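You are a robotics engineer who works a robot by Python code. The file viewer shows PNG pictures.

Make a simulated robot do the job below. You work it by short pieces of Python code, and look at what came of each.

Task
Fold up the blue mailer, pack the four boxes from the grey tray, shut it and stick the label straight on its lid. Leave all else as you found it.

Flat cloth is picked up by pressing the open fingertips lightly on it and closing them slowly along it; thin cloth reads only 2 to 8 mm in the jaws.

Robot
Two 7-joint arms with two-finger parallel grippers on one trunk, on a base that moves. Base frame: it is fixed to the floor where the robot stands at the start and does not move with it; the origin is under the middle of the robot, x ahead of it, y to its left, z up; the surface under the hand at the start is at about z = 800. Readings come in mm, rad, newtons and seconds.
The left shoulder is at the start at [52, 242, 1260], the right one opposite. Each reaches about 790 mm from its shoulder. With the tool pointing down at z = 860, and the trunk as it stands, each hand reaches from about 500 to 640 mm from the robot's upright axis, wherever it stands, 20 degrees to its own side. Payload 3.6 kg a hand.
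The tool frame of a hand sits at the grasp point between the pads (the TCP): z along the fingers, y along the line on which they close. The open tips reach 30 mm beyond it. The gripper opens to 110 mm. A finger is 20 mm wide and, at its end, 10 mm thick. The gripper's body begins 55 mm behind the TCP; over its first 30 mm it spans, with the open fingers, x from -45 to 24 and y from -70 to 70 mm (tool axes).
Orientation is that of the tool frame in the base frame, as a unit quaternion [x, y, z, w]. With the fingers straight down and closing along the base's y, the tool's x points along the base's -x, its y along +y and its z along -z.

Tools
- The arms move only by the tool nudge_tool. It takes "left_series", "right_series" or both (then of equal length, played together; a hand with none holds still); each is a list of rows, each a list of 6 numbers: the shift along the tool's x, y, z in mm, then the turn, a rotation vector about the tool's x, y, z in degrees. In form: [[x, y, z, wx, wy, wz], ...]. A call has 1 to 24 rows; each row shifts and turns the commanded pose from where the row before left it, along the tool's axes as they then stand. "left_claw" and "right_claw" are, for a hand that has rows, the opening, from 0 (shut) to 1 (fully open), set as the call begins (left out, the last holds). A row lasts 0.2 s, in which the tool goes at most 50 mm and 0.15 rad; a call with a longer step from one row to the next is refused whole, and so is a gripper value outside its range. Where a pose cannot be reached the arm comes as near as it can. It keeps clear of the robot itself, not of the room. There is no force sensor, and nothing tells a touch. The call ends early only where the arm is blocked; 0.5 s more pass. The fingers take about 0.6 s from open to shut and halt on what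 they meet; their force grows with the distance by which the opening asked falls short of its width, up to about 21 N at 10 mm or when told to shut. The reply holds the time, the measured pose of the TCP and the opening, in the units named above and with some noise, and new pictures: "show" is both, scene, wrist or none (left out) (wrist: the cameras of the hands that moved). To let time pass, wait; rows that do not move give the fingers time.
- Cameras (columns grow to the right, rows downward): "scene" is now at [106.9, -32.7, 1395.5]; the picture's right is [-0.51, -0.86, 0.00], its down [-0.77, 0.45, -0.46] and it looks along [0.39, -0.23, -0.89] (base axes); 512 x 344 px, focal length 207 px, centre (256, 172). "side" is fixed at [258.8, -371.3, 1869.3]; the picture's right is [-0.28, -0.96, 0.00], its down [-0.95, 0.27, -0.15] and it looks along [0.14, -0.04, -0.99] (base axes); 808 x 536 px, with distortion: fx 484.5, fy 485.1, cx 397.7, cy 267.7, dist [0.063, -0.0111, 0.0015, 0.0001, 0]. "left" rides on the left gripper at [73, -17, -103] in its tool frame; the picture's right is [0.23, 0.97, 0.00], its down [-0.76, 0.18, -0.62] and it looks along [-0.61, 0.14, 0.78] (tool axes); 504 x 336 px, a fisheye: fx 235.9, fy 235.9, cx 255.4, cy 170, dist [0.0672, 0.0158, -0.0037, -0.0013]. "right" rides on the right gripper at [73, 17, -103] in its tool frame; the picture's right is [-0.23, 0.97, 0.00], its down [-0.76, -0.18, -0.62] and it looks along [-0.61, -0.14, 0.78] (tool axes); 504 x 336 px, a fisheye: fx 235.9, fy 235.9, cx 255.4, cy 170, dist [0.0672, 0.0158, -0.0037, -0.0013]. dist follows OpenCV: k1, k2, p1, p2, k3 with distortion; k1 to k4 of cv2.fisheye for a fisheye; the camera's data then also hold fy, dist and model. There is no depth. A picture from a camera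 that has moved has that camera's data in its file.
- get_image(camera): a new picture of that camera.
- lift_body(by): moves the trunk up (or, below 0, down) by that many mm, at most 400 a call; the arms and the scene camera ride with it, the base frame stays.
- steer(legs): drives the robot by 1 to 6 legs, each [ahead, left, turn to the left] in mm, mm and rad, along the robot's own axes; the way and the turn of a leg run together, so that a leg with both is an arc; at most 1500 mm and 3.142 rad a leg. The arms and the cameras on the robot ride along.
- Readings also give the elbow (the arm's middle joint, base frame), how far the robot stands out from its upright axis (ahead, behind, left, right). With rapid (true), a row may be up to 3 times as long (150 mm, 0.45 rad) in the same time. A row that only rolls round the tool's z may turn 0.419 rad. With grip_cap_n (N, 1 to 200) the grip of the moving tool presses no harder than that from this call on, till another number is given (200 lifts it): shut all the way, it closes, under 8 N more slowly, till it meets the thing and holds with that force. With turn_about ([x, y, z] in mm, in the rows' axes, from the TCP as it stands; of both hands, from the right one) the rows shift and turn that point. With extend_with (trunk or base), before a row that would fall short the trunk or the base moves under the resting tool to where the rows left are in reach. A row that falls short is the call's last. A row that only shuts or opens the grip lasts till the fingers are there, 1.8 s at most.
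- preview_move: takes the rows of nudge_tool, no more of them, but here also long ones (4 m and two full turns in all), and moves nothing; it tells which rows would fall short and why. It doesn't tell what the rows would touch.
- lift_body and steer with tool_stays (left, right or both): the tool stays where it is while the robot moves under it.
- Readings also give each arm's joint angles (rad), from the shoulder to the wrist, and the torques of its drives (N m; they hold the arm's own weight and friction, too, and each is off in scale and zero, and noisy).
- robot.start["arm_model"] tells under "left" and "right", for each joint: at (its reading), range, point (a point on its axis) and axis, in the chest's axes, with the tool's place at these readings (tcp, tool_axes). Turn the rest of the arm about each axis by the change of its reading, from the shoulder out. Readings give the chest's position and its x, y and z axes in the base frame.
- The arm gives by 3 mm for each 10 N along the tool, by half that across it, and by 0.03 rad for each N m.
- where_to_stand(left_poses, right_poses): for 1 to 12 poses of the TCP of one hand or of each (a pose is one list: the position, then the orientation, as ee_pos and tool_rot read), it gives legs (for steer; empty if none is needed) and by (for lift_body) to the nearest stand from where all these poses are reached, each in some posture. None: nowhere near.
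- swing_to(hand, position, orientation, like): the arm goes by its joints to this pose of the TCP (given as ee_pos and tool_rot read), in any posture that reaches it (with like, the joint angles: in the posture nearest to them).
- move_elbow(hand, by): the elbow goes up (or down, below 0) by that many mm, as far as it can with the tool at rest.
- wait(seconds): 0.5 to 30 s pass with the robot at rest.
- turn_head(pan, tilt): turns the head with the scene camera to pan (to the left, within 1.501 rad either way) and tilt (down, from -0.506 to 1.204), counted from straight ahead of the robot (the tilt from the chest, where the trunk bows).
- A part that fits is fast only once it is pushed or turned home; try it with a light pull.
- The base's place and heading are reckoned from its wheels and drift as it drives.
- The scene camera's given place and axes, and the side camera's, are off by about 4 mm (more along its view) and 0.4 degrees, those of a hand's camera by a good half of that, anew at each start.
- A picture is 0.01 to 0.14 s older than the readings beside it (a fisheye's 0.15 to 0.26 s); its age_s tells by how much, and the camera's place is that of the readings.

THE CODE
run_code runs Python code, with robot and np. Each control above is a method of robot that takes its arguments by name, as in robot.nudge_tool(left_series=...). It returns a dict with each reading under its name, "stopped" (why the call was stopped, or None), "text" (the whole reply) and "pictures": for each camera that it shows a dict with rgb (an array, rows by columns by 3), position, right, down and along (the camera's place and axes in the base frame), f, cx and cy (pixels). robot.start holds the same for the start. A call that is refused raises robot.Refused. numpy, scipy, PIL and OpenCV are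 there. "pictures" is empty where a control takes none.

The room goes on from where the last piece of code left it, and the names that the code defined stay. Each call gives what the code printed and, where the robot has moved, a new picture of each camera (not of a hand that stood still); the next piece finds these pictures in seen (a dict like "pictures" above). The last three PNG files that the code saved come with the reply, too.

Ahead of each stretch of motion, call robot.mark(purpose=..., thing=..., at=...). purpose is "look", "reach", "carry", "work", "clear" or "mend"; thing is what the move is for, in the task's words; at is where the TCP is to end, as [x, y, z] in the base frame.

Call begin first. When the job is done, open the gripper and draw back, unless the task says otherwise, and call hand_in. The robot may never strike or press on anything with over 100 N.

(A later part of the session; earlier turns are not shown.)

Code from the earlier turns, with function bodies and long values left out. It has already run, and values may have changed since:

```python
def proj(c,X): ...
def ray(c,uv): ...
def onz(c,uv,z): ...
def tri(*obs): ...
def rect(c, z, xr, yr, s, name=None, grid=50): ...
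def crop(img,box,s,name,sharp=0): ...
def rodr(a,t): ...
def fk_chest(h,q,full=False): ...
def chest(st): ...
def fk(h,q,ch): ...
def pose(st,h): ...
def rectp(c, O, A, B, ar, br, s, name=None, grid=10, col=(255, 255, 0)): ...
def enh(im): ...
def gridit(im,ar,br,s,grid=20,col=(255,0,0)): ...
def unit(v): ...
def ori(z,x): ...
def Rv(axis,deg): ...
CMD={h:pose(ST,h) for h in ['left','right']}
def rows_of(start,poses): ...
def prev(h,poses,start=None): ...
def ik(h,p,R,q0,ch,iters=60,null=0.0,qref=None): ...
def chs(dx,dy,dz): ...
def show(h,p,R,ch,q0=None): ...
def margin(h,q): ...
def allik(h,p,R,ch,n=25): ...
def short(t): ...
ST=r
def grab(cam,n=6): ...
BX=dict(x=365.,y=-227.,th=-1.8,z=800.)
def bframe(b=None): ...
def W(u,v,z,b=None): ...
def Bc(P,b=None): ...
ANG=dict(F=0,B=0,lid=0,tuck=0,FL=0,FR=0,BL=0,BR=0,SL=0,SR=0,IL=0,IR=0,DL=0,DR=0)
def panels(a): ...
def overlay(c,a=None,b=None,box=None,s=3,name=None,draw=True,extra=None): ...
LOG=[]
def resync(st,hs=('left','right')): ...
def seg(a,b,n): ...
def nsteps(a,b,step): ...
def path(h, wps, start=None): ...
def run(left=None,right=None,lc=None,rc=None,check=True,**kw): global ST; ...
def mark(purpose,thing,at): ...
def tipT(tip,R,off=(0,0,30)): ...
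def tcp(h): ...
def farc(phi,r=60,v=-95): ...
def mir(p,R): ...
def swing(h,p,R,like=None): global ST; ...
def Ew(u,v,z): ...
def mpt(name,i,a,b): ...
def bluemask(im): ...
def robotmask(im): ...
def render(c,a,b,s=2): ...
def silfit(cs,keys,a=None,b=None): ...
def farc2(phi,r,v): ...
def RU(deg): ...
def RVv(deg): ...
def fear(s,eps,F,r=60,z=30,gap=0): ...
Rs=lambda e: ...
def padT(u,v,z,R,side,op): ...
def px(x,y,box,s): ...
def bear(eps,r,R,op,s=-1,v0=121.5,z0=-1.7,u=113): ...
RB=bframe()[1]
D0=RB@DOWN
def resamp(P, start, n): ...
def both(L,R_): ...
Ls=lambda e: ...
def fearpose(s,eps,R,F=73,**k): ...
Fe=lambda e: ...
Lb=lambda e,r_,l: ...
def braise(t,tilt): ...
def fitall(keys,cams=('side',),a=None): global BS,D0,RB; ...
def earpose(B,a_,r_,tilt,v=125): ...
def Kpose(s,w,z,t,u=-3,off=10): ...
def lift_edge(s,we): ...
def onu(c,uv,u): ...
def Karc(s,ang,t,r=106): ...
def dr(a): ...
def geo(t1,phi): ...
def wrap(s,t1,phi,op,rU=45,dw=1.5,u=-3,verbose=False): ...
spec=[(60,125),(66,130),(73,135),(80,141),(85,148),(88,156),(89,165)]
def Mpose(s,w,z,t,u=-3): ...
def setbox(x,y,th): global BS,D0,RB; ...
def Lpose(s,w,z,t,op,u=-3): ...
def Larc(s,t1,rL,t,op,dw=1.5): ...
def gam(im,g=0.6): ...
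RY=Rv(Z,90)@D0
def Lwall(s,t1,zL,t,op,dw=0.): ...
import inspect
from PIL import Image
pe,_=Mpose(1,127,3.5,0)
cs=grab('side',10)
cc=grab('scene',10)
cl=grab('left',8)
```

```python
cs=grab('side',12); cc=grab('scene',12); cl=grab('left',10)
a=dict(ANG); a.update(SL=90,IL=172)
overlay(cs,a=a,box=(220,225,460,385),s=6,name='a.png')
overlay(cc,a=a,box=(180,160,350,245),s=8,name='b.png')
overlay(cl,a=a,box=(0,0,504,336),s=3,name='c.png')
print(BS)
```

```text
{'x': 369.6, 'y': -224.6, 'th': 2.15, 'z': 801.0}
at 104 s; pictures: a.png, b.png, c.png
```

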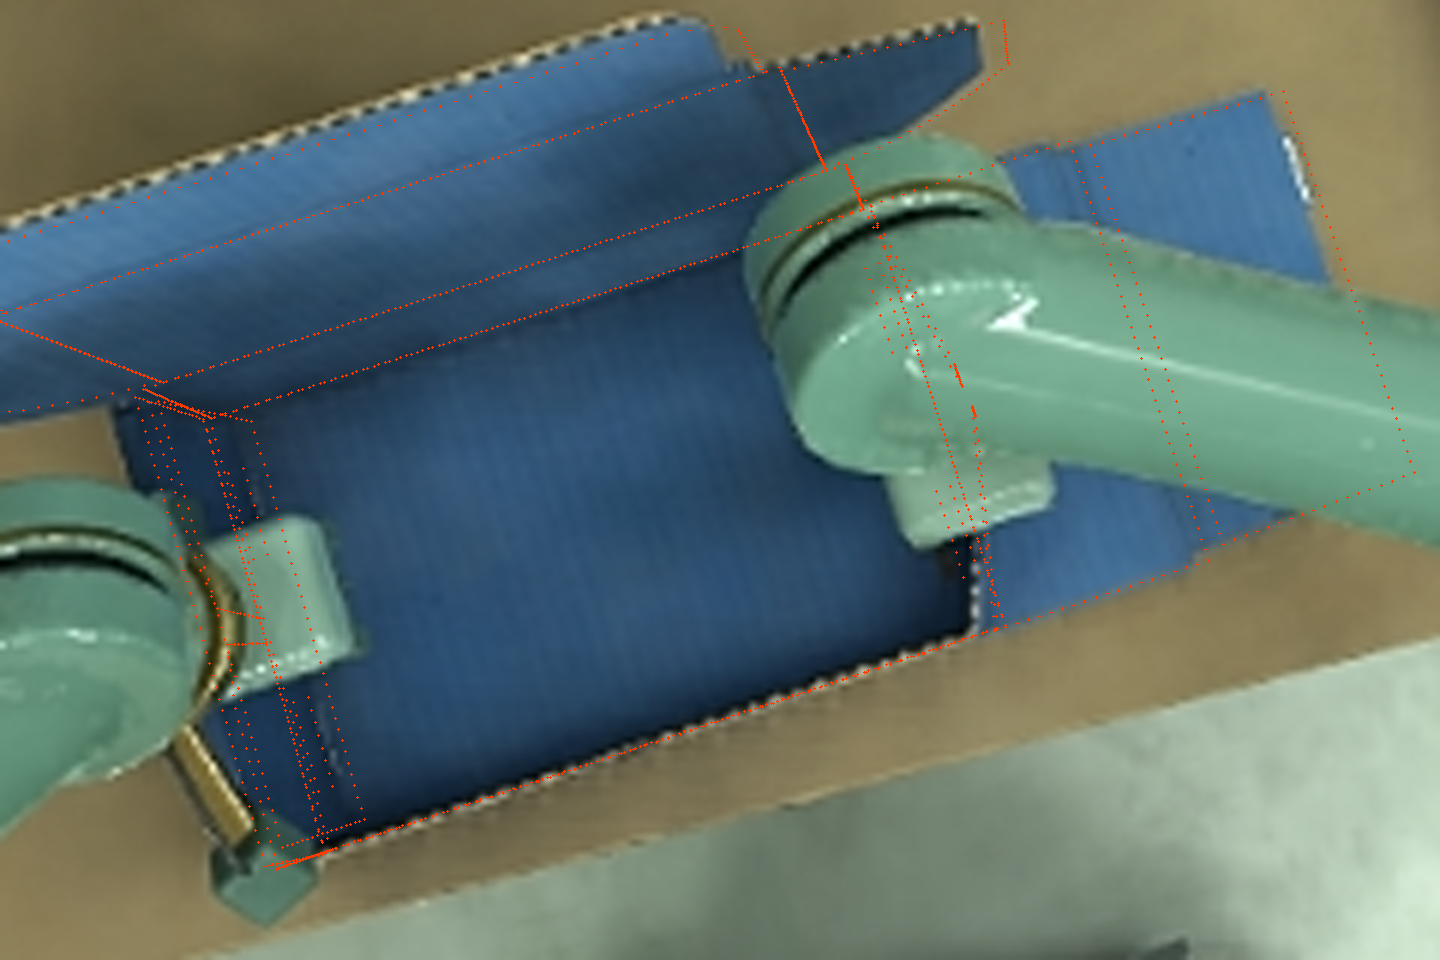

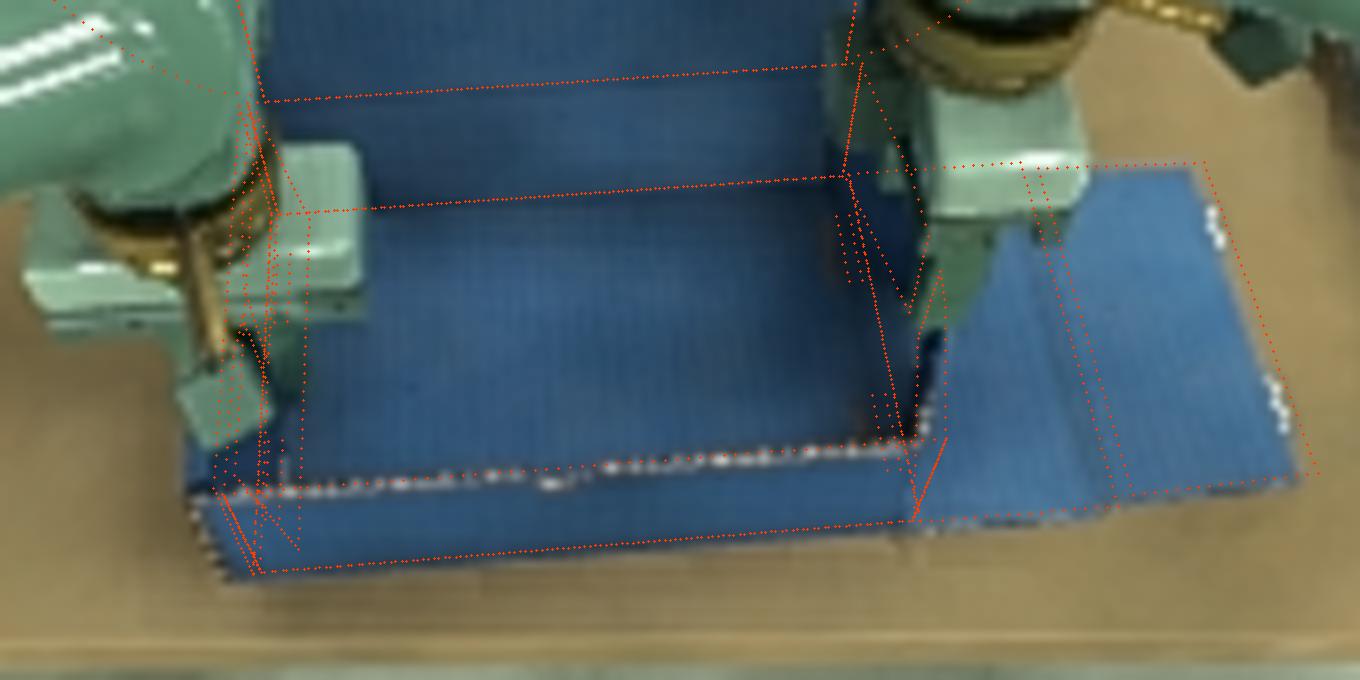

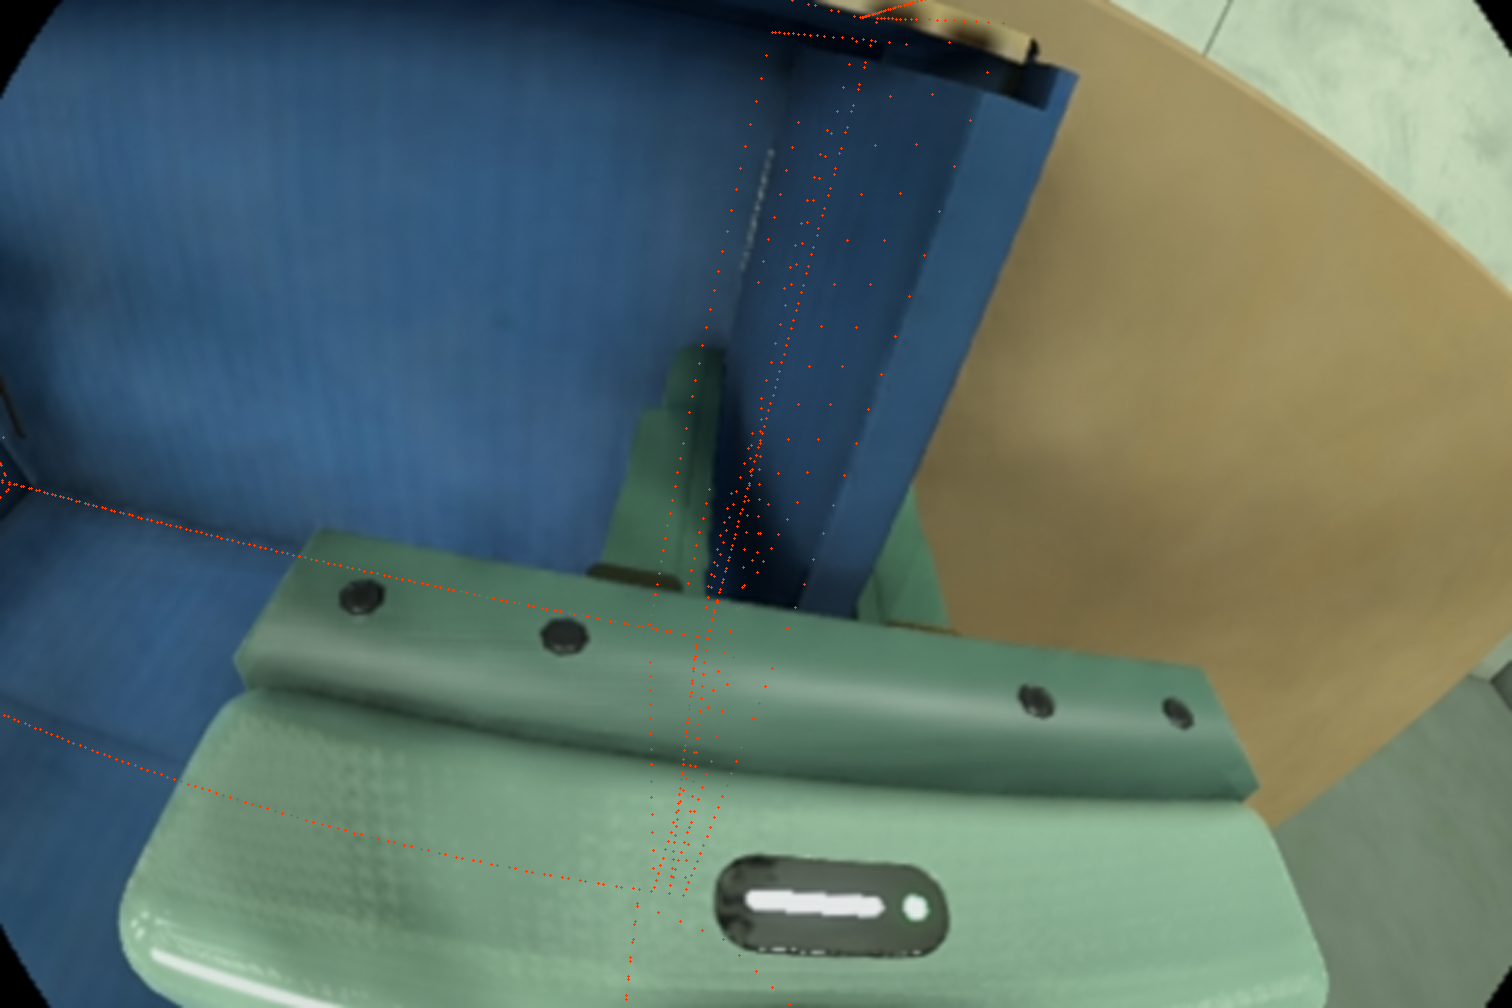

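```python
pr=tipT(W(-1.2,-133,64.0),RY)
mark('work','blue mailer (pin it by the right ears)',pr)
run(right=path('right',[(pr,RY,3.3)]))
cr=grab('right',8)
Image.fromarray(np.clip(gam(cr['rgb'],0.7),0,255).astype(np.uint8)).resize((1260,840),Image.LANCZOS).save('a.png')
print(Bc(ST['left_ee_pos']),ST['left_gripper_width'])
```

```text
right box [  -0.7 -132.8  102.1] err [0.5 0.3 8.1] [-0.2 -0.7  0.1] w 49.5 q [ 1.08  0.53 -1.31  1.65  1.67 -1.88  0.05]
[ -4.22250522 128.71822113  35.7       ] 18.9
at 104 s; pictures: scene, side, a.png
```

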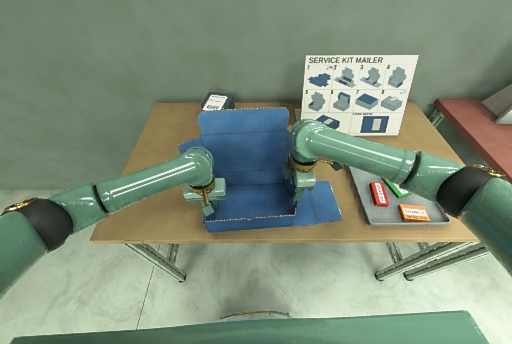

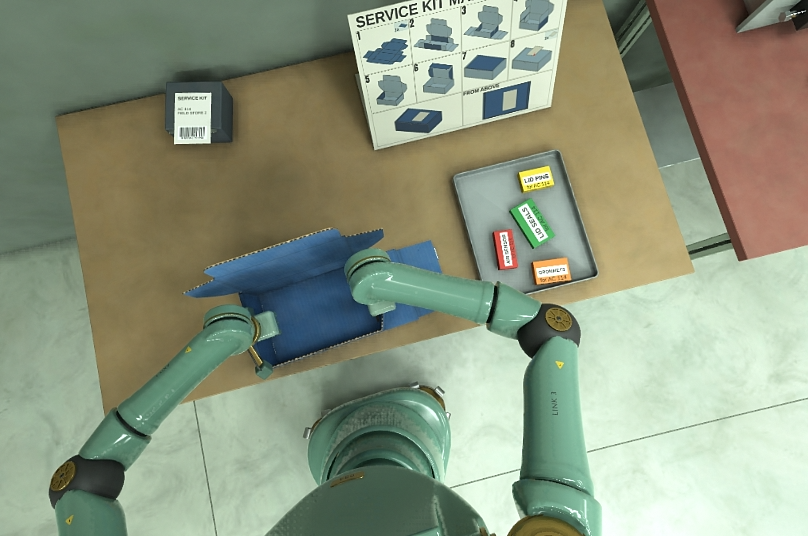

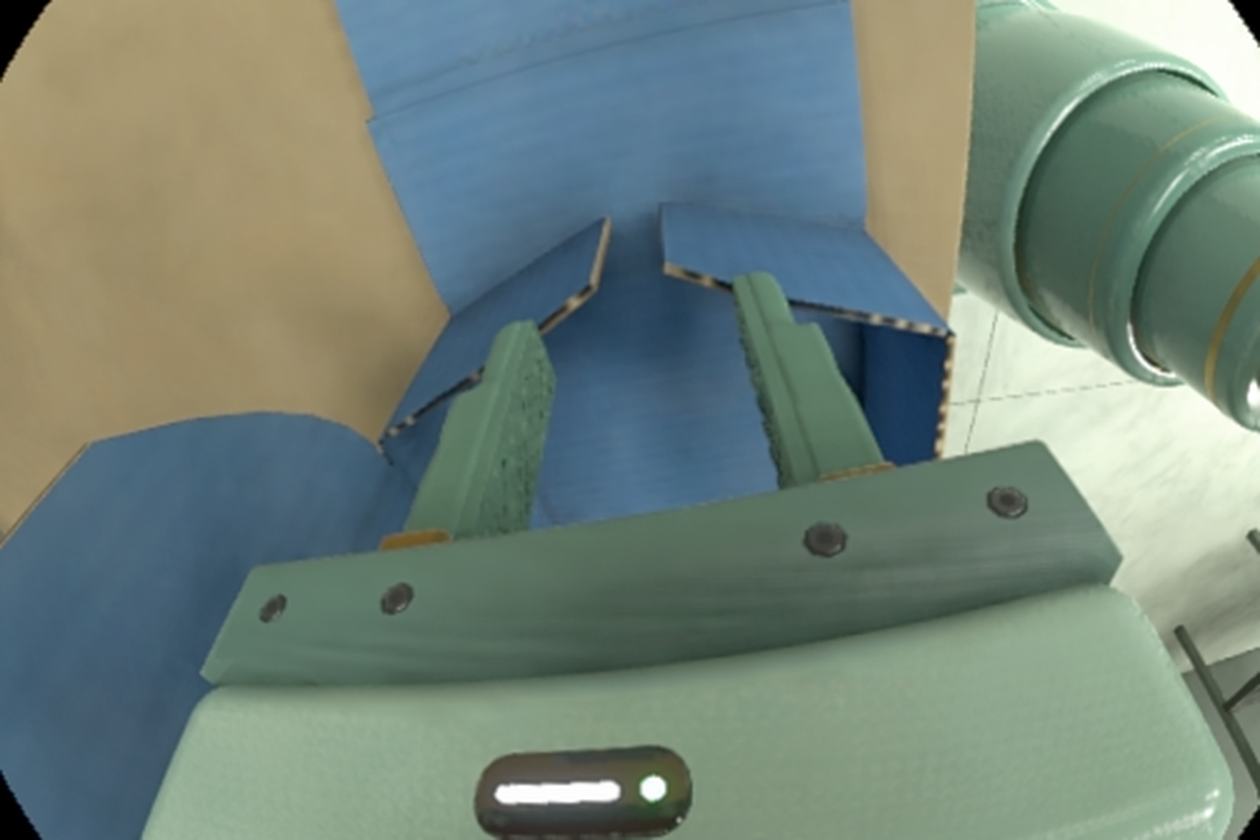

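```python
pe,_=Mpose(1,134.5,5.5,0)
mark('work','left inner wall of the blue mailer',pe)
run(left=path('left',[(*Mpose(1,134.5,5.5,0),2.0)]))
print(Bc(ST['right_ee_pos']))
cl=grab('left',8)
crop(gam(cl['rgb'],0.7),(150,0,450,230),4.5,'a.png')
```

```text
left box [ -4.5 132.2  35.3] err [-1.4 -2.3 -0.2] [ 0.  -0.2  0.1] w 9.1 q [ 0.98  0.47 -1.35  1.53  1.5  -1.72  1.59]
[  -0.53475948 -133.25897355  102.9       ]
at 106 s; pictures: scene, left, side, a.png
```

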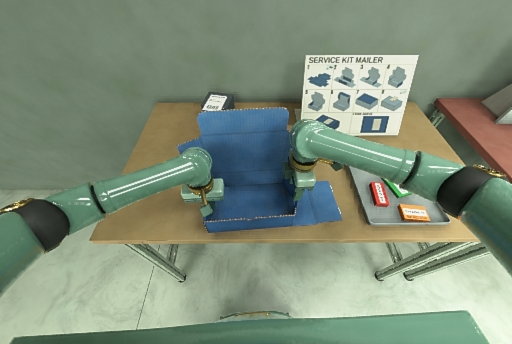

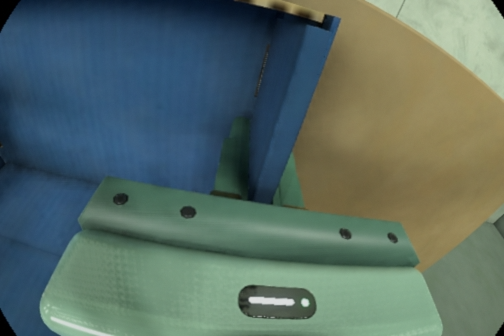

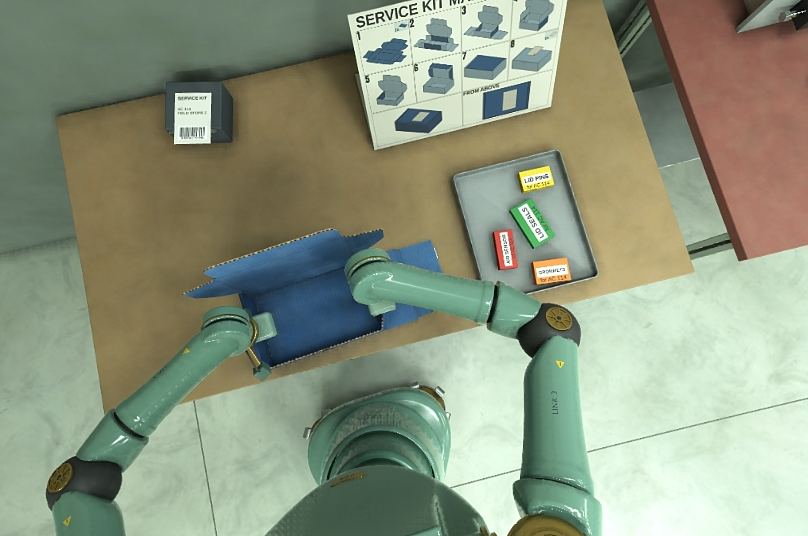

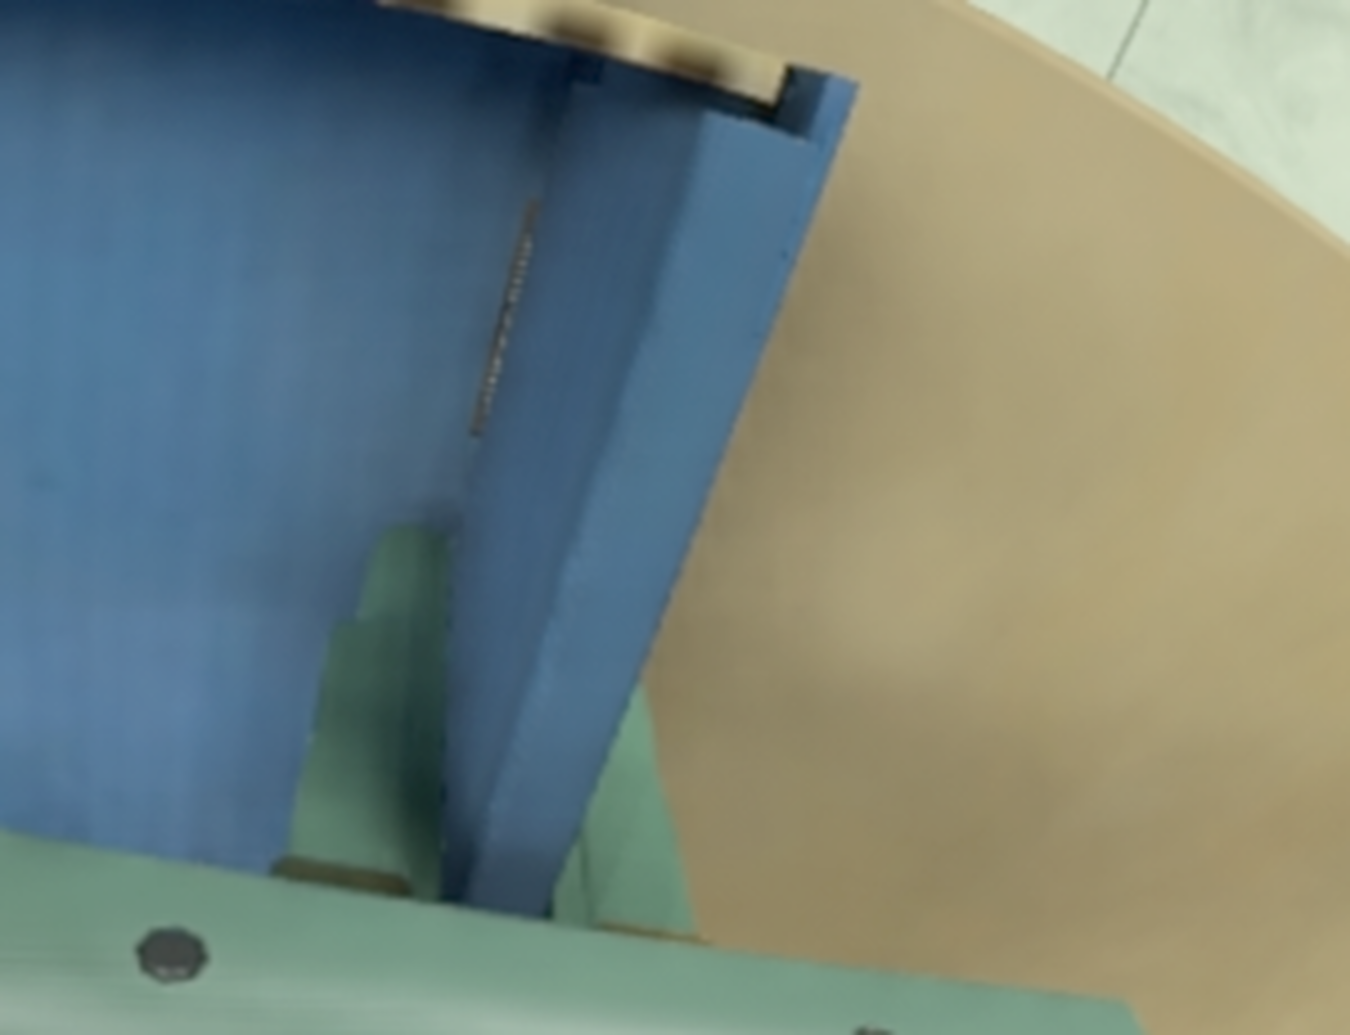

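```python
cl=grab('left',16)
crop(gam(cl['rgb'],0.55),(235,10,305,120),9,'a.png')
cs=grab('side',14)
crop(gam(cs['rgb'],0.6),(230,280,300,370),11,'b.png')
print(ST['text'])
```

```text
clock: 105.6
left_ee_pos: [360.0, -94.0, 836.3]
left_tool_rot: [-0.018, 1.0, 0.0, 0.002]
left_gripper_width: 9.1
left_joint angles: [0.976, 0.473, -1.351, 1.531, 1.499, -1.723, 1.592]
left_joint torques: [13.17, 3.93, 4.75, 0.37, -0.29, -0.81, -0.06]
left_elbow: [192.7, 135.7, 1080.2]
right_ee_pos: [373.0, -359.2, 903.9]
right_tool_rot: [0.719, -0.694, 0.005, -0.004]
right_gripper_width: 49.5
right_joint angles: [1.079, 0.532, -1.306, 1.648, 1.669, -1.885, 0.052]
right_joint torques: [6.14, 1.55, 0.33, -0.68, 0.0, 0.41, -0.01]
right_elbow: [207.7, -595.8, 1110.0]
left joints allow a turn about the tool's z of: [4.538, -1.396]
trunk travel left (down, up): [-375.0, 388.0]
robot x, y, heading: [-87.0, -222.0, 0.003]
stands out: [515.0, 308.0, 429.0, 447.0]
chest position: [-56.3, -222.7, 1261.5]
chest axes: [[0.9962, 0.0025, -0.0874], [-0.0025, 1.0, 0.0004], [0.0874, -0.0002, 0.9962]]
head pan, tilt: [-0.052, 0.92]
at 106 s; pictures: a.png, b.png
```

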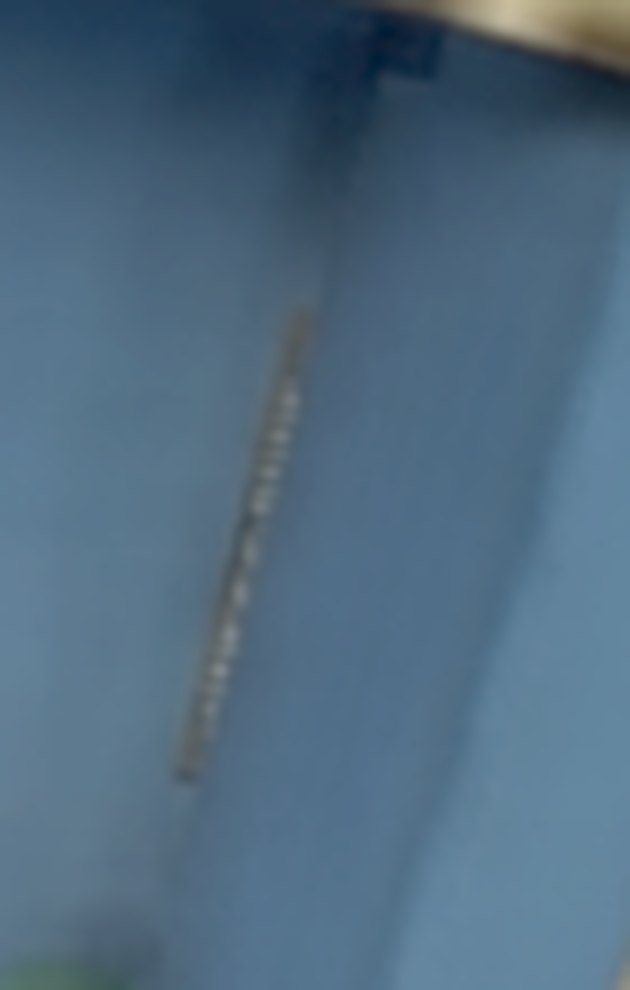

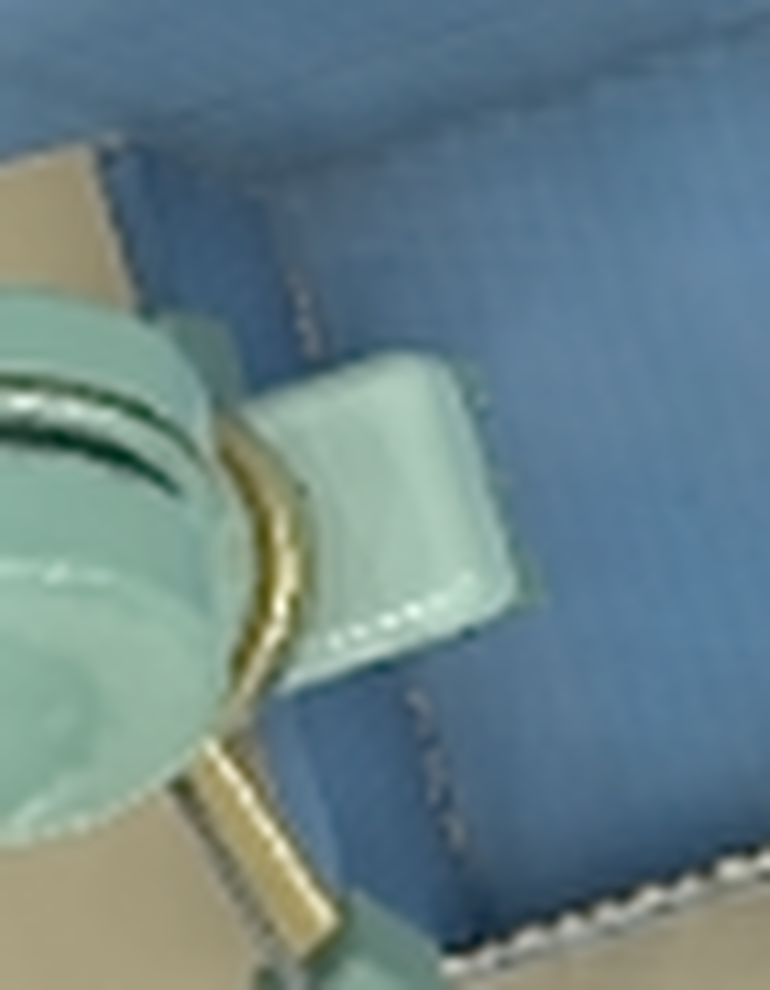

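```python
cl0=cl
pe,_=Mpose(1,134.0,-3.0,0)
mark('work','left inner wall of the blue mailer (press tabs home)',pe)
run(left=path('left',[(*Mpose(1,134.0,-3.0,0),3.0)]))
cl=grab('left',16)
crop(gam(cl['rgb'],0.55),(235,10,305,120),9,'a.png')
crop(gam(cl['rgb'],0.7),(150,0,450,230),4.5,'b.png')
```

```text
left box [ -4.5 133.9  34.9] err [-1.5 -0.1  7.9] [-0.2 -0.3  0.1] w 9.4 q [ 0.97  0.47 -1.35  1.52  1.49 -1.72  1.58]
at 107 s; pictures: scene, side, a.png, b.png
```

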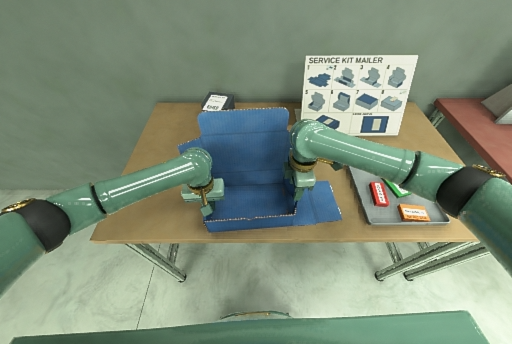

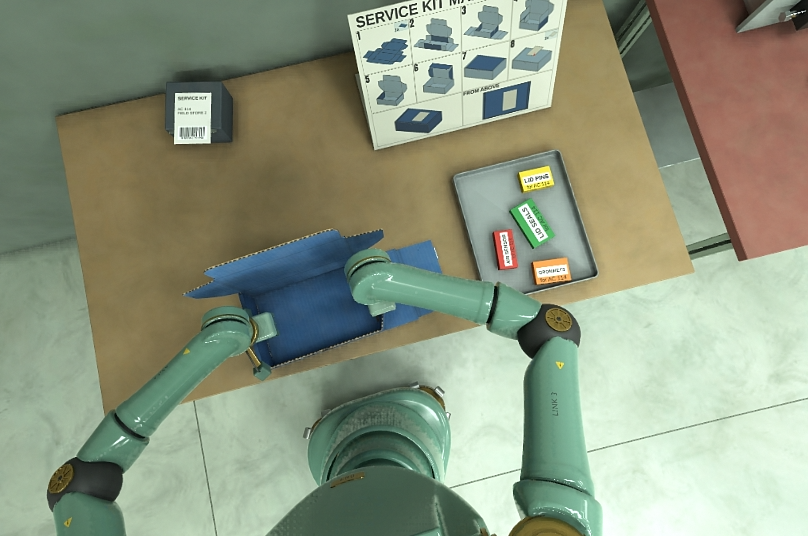

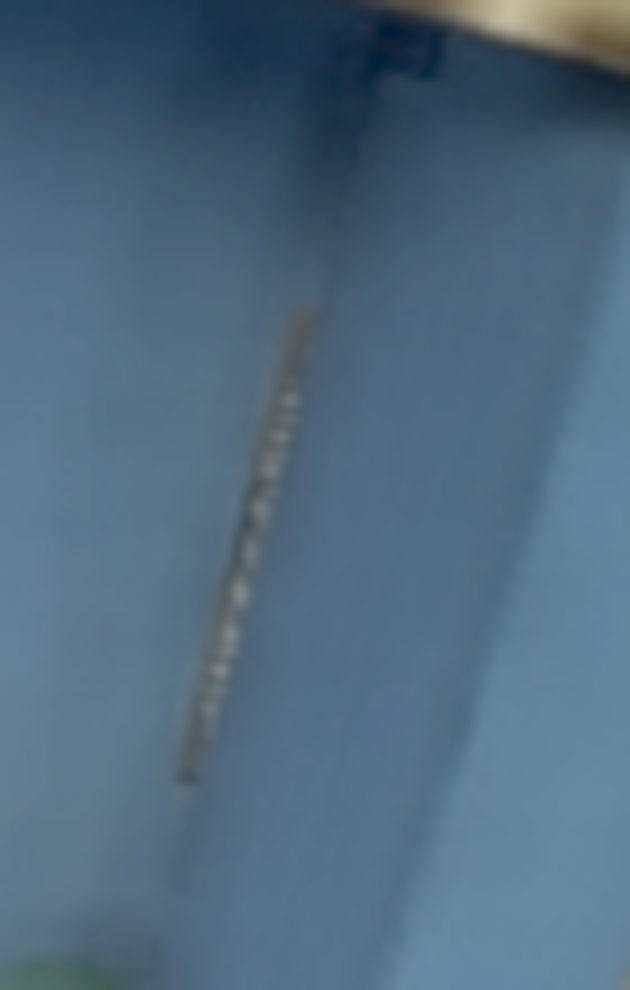

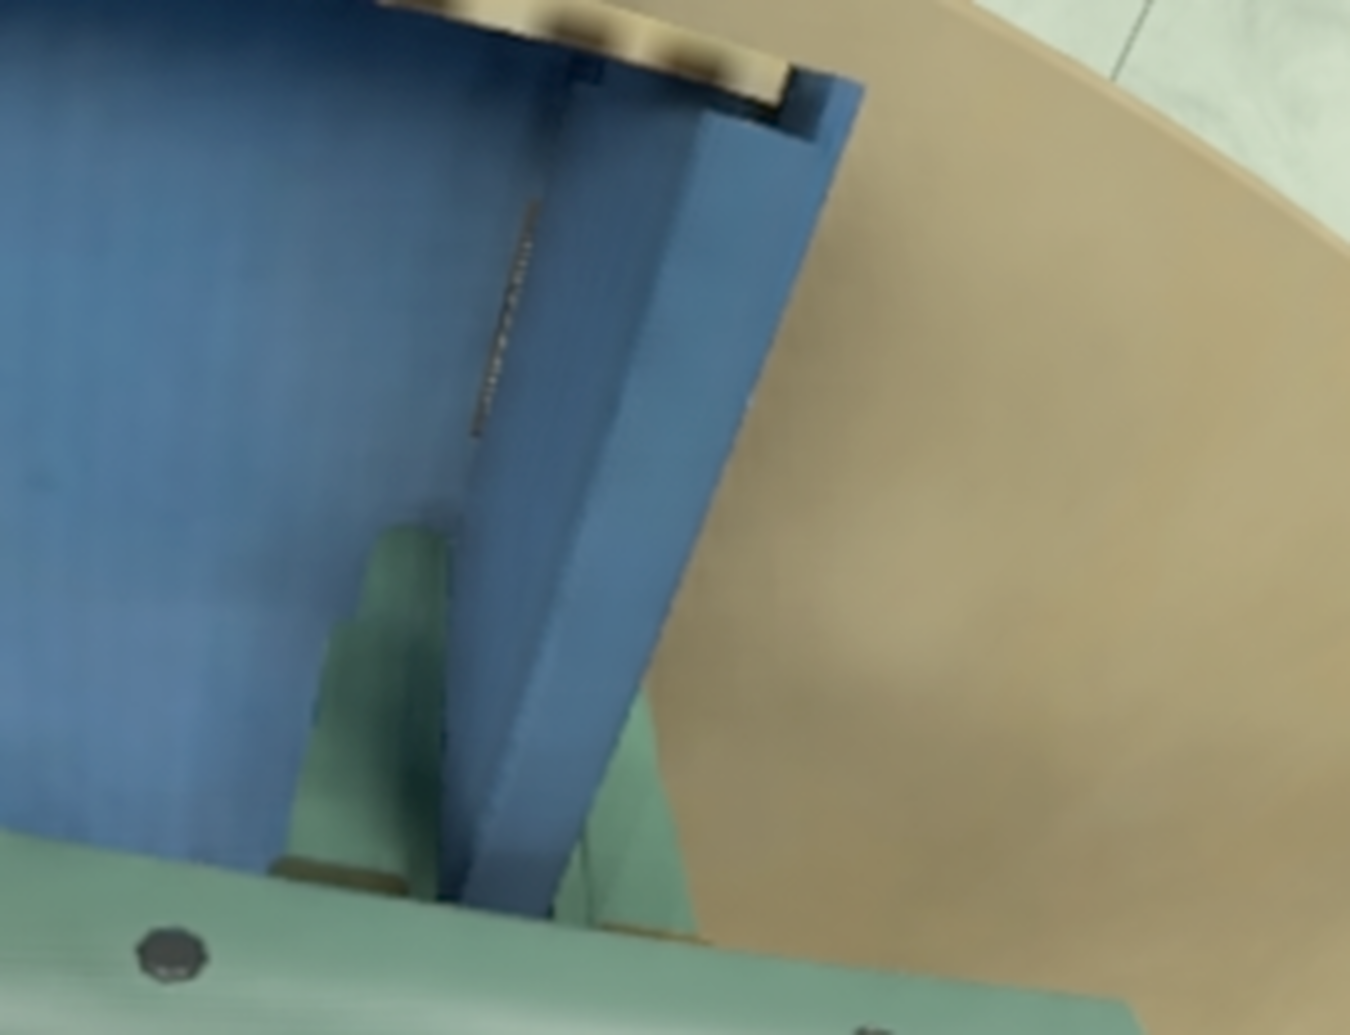

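```python
print(len(LOG), type(LOG[-1]))
for i,l in enumerate(LOG[-22:]):
    try:
        print(i, [ (np.round(x,1).tolist() if isinstance(x,np.ndarray) and x.size<=7 else (x if isinstance(x,(str,float,int)) else type(x).__name__)) for x in l])
    except Exception as e: print(e, l)
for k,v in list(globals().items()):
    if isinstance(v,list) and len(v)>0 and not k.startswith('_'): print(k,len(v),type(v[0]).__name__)
cs=grab('side',14); cc=grab('scene',14)
```

```text
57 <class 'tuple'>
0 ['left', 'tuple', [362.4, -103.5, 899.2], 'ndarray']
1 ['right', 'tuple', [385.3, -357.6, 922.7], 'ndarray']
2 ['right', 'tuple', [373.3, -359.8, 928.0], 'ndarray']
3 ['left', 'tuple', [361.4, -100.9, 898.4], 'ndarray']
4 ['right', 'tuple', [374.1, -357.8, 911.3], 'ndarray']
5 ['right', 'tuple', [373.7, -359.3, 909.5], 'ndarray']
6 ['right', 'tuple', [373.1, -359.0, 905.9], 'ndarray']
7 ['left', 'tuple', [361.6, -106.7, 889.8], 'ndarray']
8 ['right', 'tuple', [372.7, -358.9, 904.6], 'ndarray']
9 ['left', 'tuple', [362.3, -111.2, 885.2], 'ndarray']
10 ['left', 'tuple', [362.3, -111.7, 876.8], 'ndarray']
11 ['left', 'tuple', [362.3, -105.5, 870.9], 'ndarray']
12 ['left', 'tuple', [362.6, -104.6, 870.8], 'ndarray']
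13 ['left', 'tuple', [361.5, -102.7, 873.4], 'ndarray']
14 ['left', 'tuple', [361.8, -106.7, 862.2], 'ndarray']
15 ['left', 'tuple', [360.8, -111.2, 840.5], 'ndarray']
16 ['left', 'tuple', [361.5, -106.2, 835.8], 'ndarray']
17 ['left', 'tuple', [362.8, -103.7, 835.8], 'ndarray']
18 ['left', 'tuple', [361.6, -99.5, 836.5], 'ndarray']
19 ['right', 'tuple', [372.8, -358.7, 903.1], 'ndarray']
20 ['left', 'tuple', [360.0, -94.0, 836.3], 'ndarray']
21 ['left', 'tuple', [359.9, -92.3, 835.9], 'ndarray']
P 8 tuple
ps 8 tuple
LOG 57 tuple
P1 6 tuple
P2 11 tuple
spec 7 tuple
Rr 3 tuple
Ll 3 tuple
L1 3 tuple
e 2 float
at 107 s; pictures: none, as the robot has not moved
```

```python
def desc(p,R,s=1):
    tip=np.array(p)+R@np.array([0,0,30.]); b=Bc(tip); zz=RB().T@R[:,2] if callable(RB) else RB.T@R[:,2]
    return np.round([b[0],s*b[1],b[2],np.degrees(np.arctan2(-s*zz[1],-zz[2]))],1)
print(type(RB), type(D0), type(RY))
for nm in ['P','ps','P1','P2','Ll','L1']:
    print(nm)
    for x in globals()[nm]:
        try: print('  ',desc(x[0],x[1]), x[2:] )
        except Exception as e: print('  ',x)
print(spec)
for i,l in enumerate(LOG[20:40]):
    if l[0]=='left': print(i+20, desc(*l[1]))
```

```text
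<class 'numpy.ndarray'> <class 'numpy.ndarray'> <class 'numpy.ndarray'>
P
   [ -3.  147.9  76.7  65. ] ()
   [ -3.  136.4  80.1  60. ] ()
   [ -3.  125.2  82.1  54. ] ()
   [ -3.  115.3  82.   47. ] ()
   [ -3. 110.  81.  41.] ()
   [ -3.  109.1  77.7  38.4] ()
   [ -3.  108.2  72.   35.6] ()
   [ -3.  107.7  65.6  34.4] ()
ps
   [-192.8 -117.8   65.   -26.5] ()
   [-184.5  -83.2  -15.   -26.5] ()
   [-149.   -85.6  -39.4  -26.5] ()
   [-159.9  -84.9   -5.   -26.5] ()
   [-151.8  -85.4   25.   -26.5] ()
   [-129.9  -86.8   47.   -26.5] ()
   [-100.   -88.8   55.   -26.5] ()
   [-70.  -90.7  47.  -26.5] ()
P1
   [  28.9 -125.1    2.8    0. ] ()
   [  29. -127.    8.    0.] ()
   [  26.5 -129.    29.     0. ] ()
   [  24. -131.   50.    0.] ()
   [  19. -132.   71.    0.] ()
   [  14. -133.   92.   -0.] ()
P2
   [  12.8 -132.8   92.4   -0.4] ()
   [  11.5 -132.6   92.9   -0.7] ()
   [  10.2 -132.5   93.3   -1. ] ()
   [   9.  -132.4   93.8   -1.1] ()
   [   7.7 -132.4   94.2   -1.2] ()
   [   6.3 -132.4   94.7   -1.2] ()
   [   5.  -132.4   95.1   -1.1] ()
   [   3.8 -132.5   95.6   -1. ] ()
   [   2.5 -132.6   96.1   -0.7] ()
   [   1.2 -132.8   96.5   -0.4] ()
   [   0. -133.   97.    0.] ()
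Ll
   [ -3.  107.7  65.6  34.4] ()
   [ -3.  107.7  65.6  34.4] ()
   [ -3.  107.7  71.1  34.4] ()
L1
   [ -3.  108.3  66.7  28.3] ()
   [ -3.  109.   62.6  22.1] ()
   [ -3.  109.8  58.9  16. ] ()
[(60, 125), (66, 130), (73, 135), (80, 141), (85, 148), (88, 156), (89, 165)]
20 [140.8 121.6  47.   -0. ]
21 [ 71.4 122.5  66.4   0.2]
22 [ 29.  126.4  36.4   0.2]
23 [ 18.  126.1  30.7   0. ]
27 [ 17.8 130.   89.6   0. ]
28 [ -3.  305.9  -1.5  -0. ]
29 [ -2.7 287.2  30.2  35. ]
30 [ -3.  205.   67.9  65. ]
31 [ -3.1 160.4  93.3  65. ]
32 [ -3.3 108.5  80.5  33.4]
33 [ -2.9 226.7  58.   72. ]
34 [ -3.  157.6  71.2  68. ]
35 [ -3.  107.7  65.6  34.4]
38 [ -3.  107.7  71.1  34.4]
at 107 s; pictures: none, as the robot has not moved
```

```python
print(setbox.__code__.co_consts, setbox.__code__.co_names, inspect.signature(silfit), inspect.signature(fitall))
old=dict(BX); print(old,BS)
p=W(-0.5,8.0,0); setbox(p[0],p[1],1.95); print(BX,BS)
a=dict(ANG); a.update(SL=90,IL=180,F=90,B=90,lid=1.5); ANG.update(a)
cr=grab('right',10)
overlay(cs,a=a,box=(220,225,460,385),s=6,name='a.png')
overlay(cc,a=a,box=(180,160,350,245),s=8,name='b.png')
overlay(cr,a=a,box=(0,0,504,336),s=3,name='c.png')
```

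```text
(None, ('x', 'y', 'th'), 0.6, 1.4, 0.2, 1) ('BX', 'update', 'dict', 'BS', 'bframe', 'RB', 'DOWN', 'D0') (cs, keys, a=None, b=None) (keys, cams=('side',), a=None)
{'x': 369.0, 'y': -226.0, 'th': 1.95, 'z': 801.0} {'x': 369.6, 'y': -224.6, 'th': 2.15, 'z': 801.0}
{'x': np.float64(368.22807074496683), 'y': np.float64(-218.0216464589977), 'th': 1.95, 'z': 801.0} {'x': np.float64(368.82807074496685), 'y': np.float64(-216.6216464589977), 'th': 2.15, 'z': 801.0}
at 107 s; pictures: a.png, b.png, c.png
```

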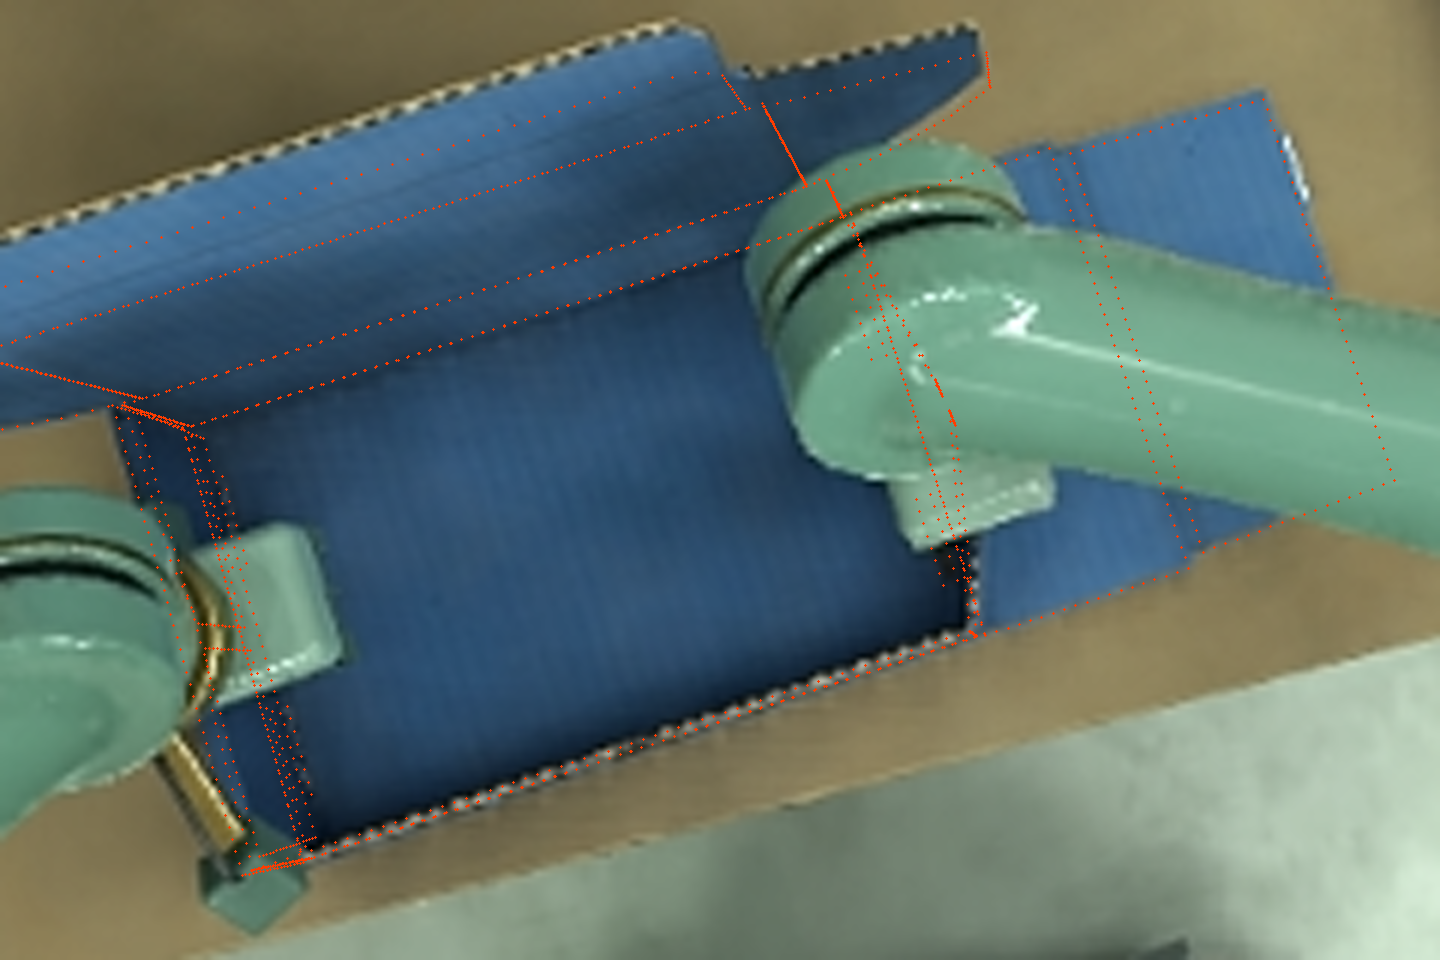

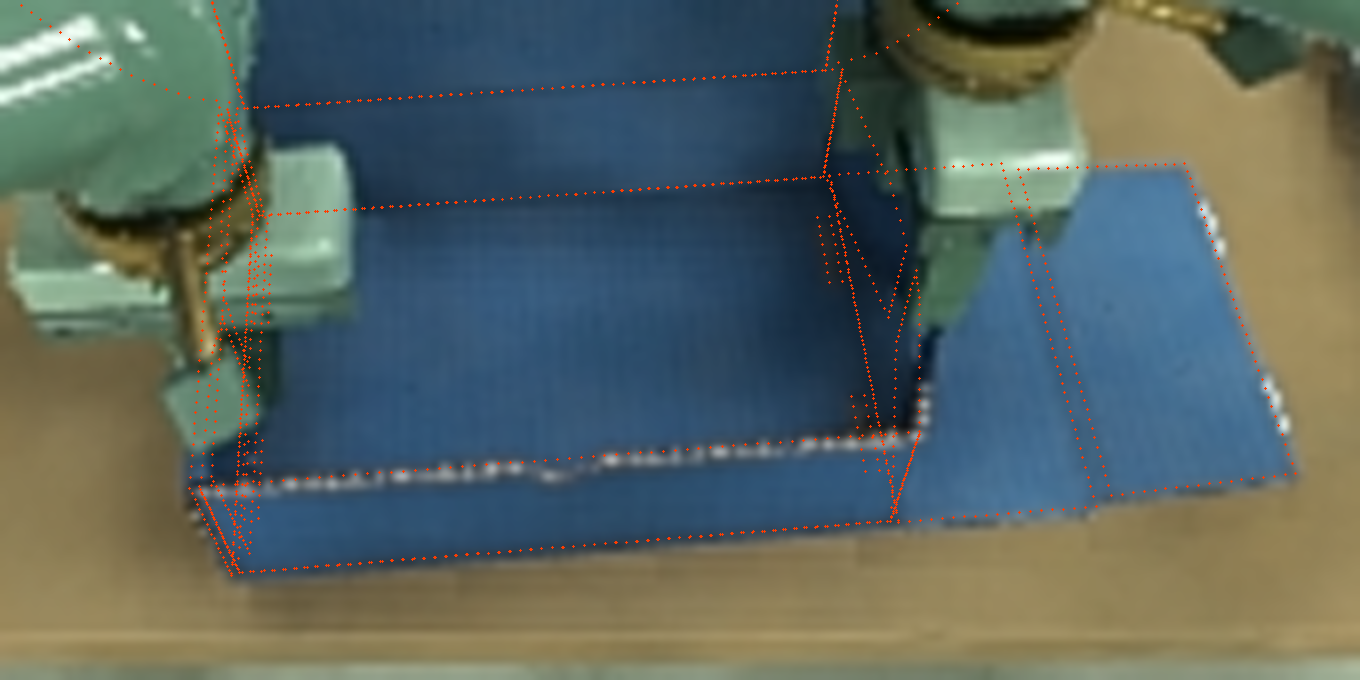

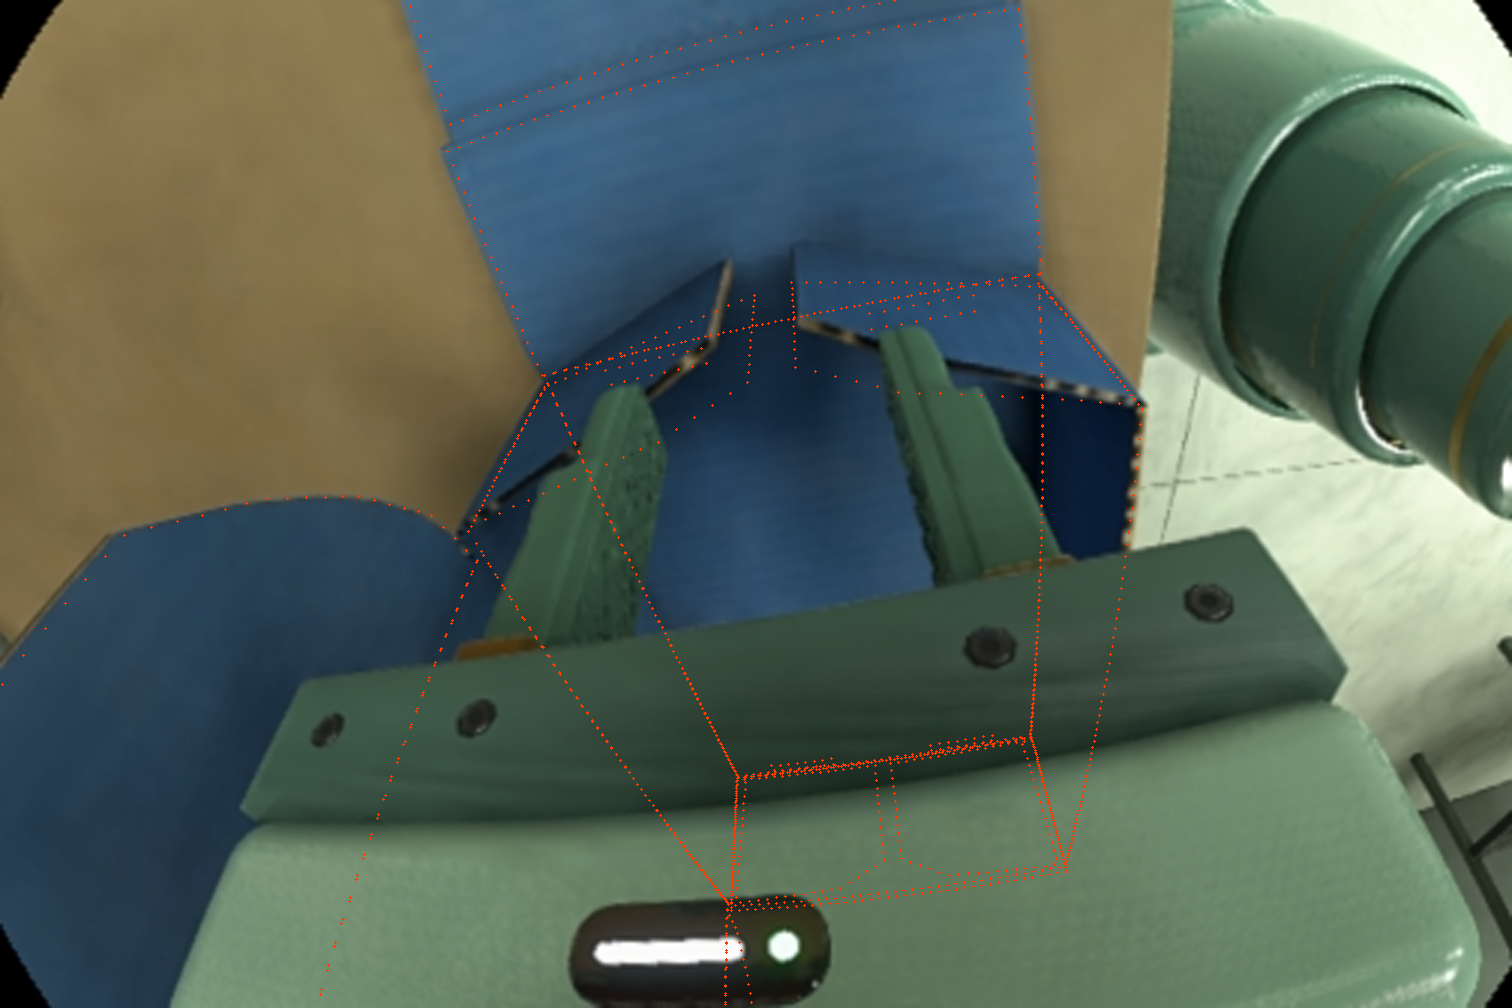

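```python
from scipy.spatial.transform import Rotation as Rot, Slerp
def slerpR(Ra,Rb,f):
    return Slerp([0,1],Rot.from_matrix([Ra,Rb]))(f).as_matrix()
pK,RK=Kpose(-1,295,-1.5,0)
p0,R0=CMD['right']
print(Bc(p0))
up=path('right',[(tipT(W(-2,-143,88),R0),R0,13)])
wps=[(tipT(W(-8,-185,95),slerpR(R0,RK,0.1)),slerpR(R0,RK,0.1),45),
     (tipT(W(-12,-245,85),slerpR(R0,RK,0.5)),slerpR(R0,RK,0.5),45),
     (tipT(W(-6,-295,50),slerpR(R0,RK,0.92)),slerpR(R0,RK,0.92),45),
     (Kpose(-1,295,14,0)[0],RK,30),(pK,RK,8)]
P=path('right',wps,start=up[-1])
print(len(up),len(P))
print(prev('right',up+P))
mark('clear','right ears of the blue mailer',up[-1][0])
run(right=up)
mark('reach','right side flap of the blue mailer',pK)
run(right=P,rc=0.0)
cr=grab('right',10)
overlay(cr,box=(0,0,504,336),s=3,name='c.png')
```

```text
[  -0.7 -141.    94. ]
2 16
every row is in reach
right box [  -2.4 -144.   117.4] err [-0.4 -1.  -0.6] [ 0.1 -0.1 -0. ] w 51.9 q [ 1.09  0.55 -1.29  1.68  1.72 -1.94  0.08]
right box [  -4.6 -305.6   29.4] err [-1.6 -0.7  0.9] [0.  0.  0.1] w 0.0 q [ 0.92  0.82 -1.25  1.5   1.55 -1.55  1.08]
at 112 s; pictures: scene, right, side, c.png
```

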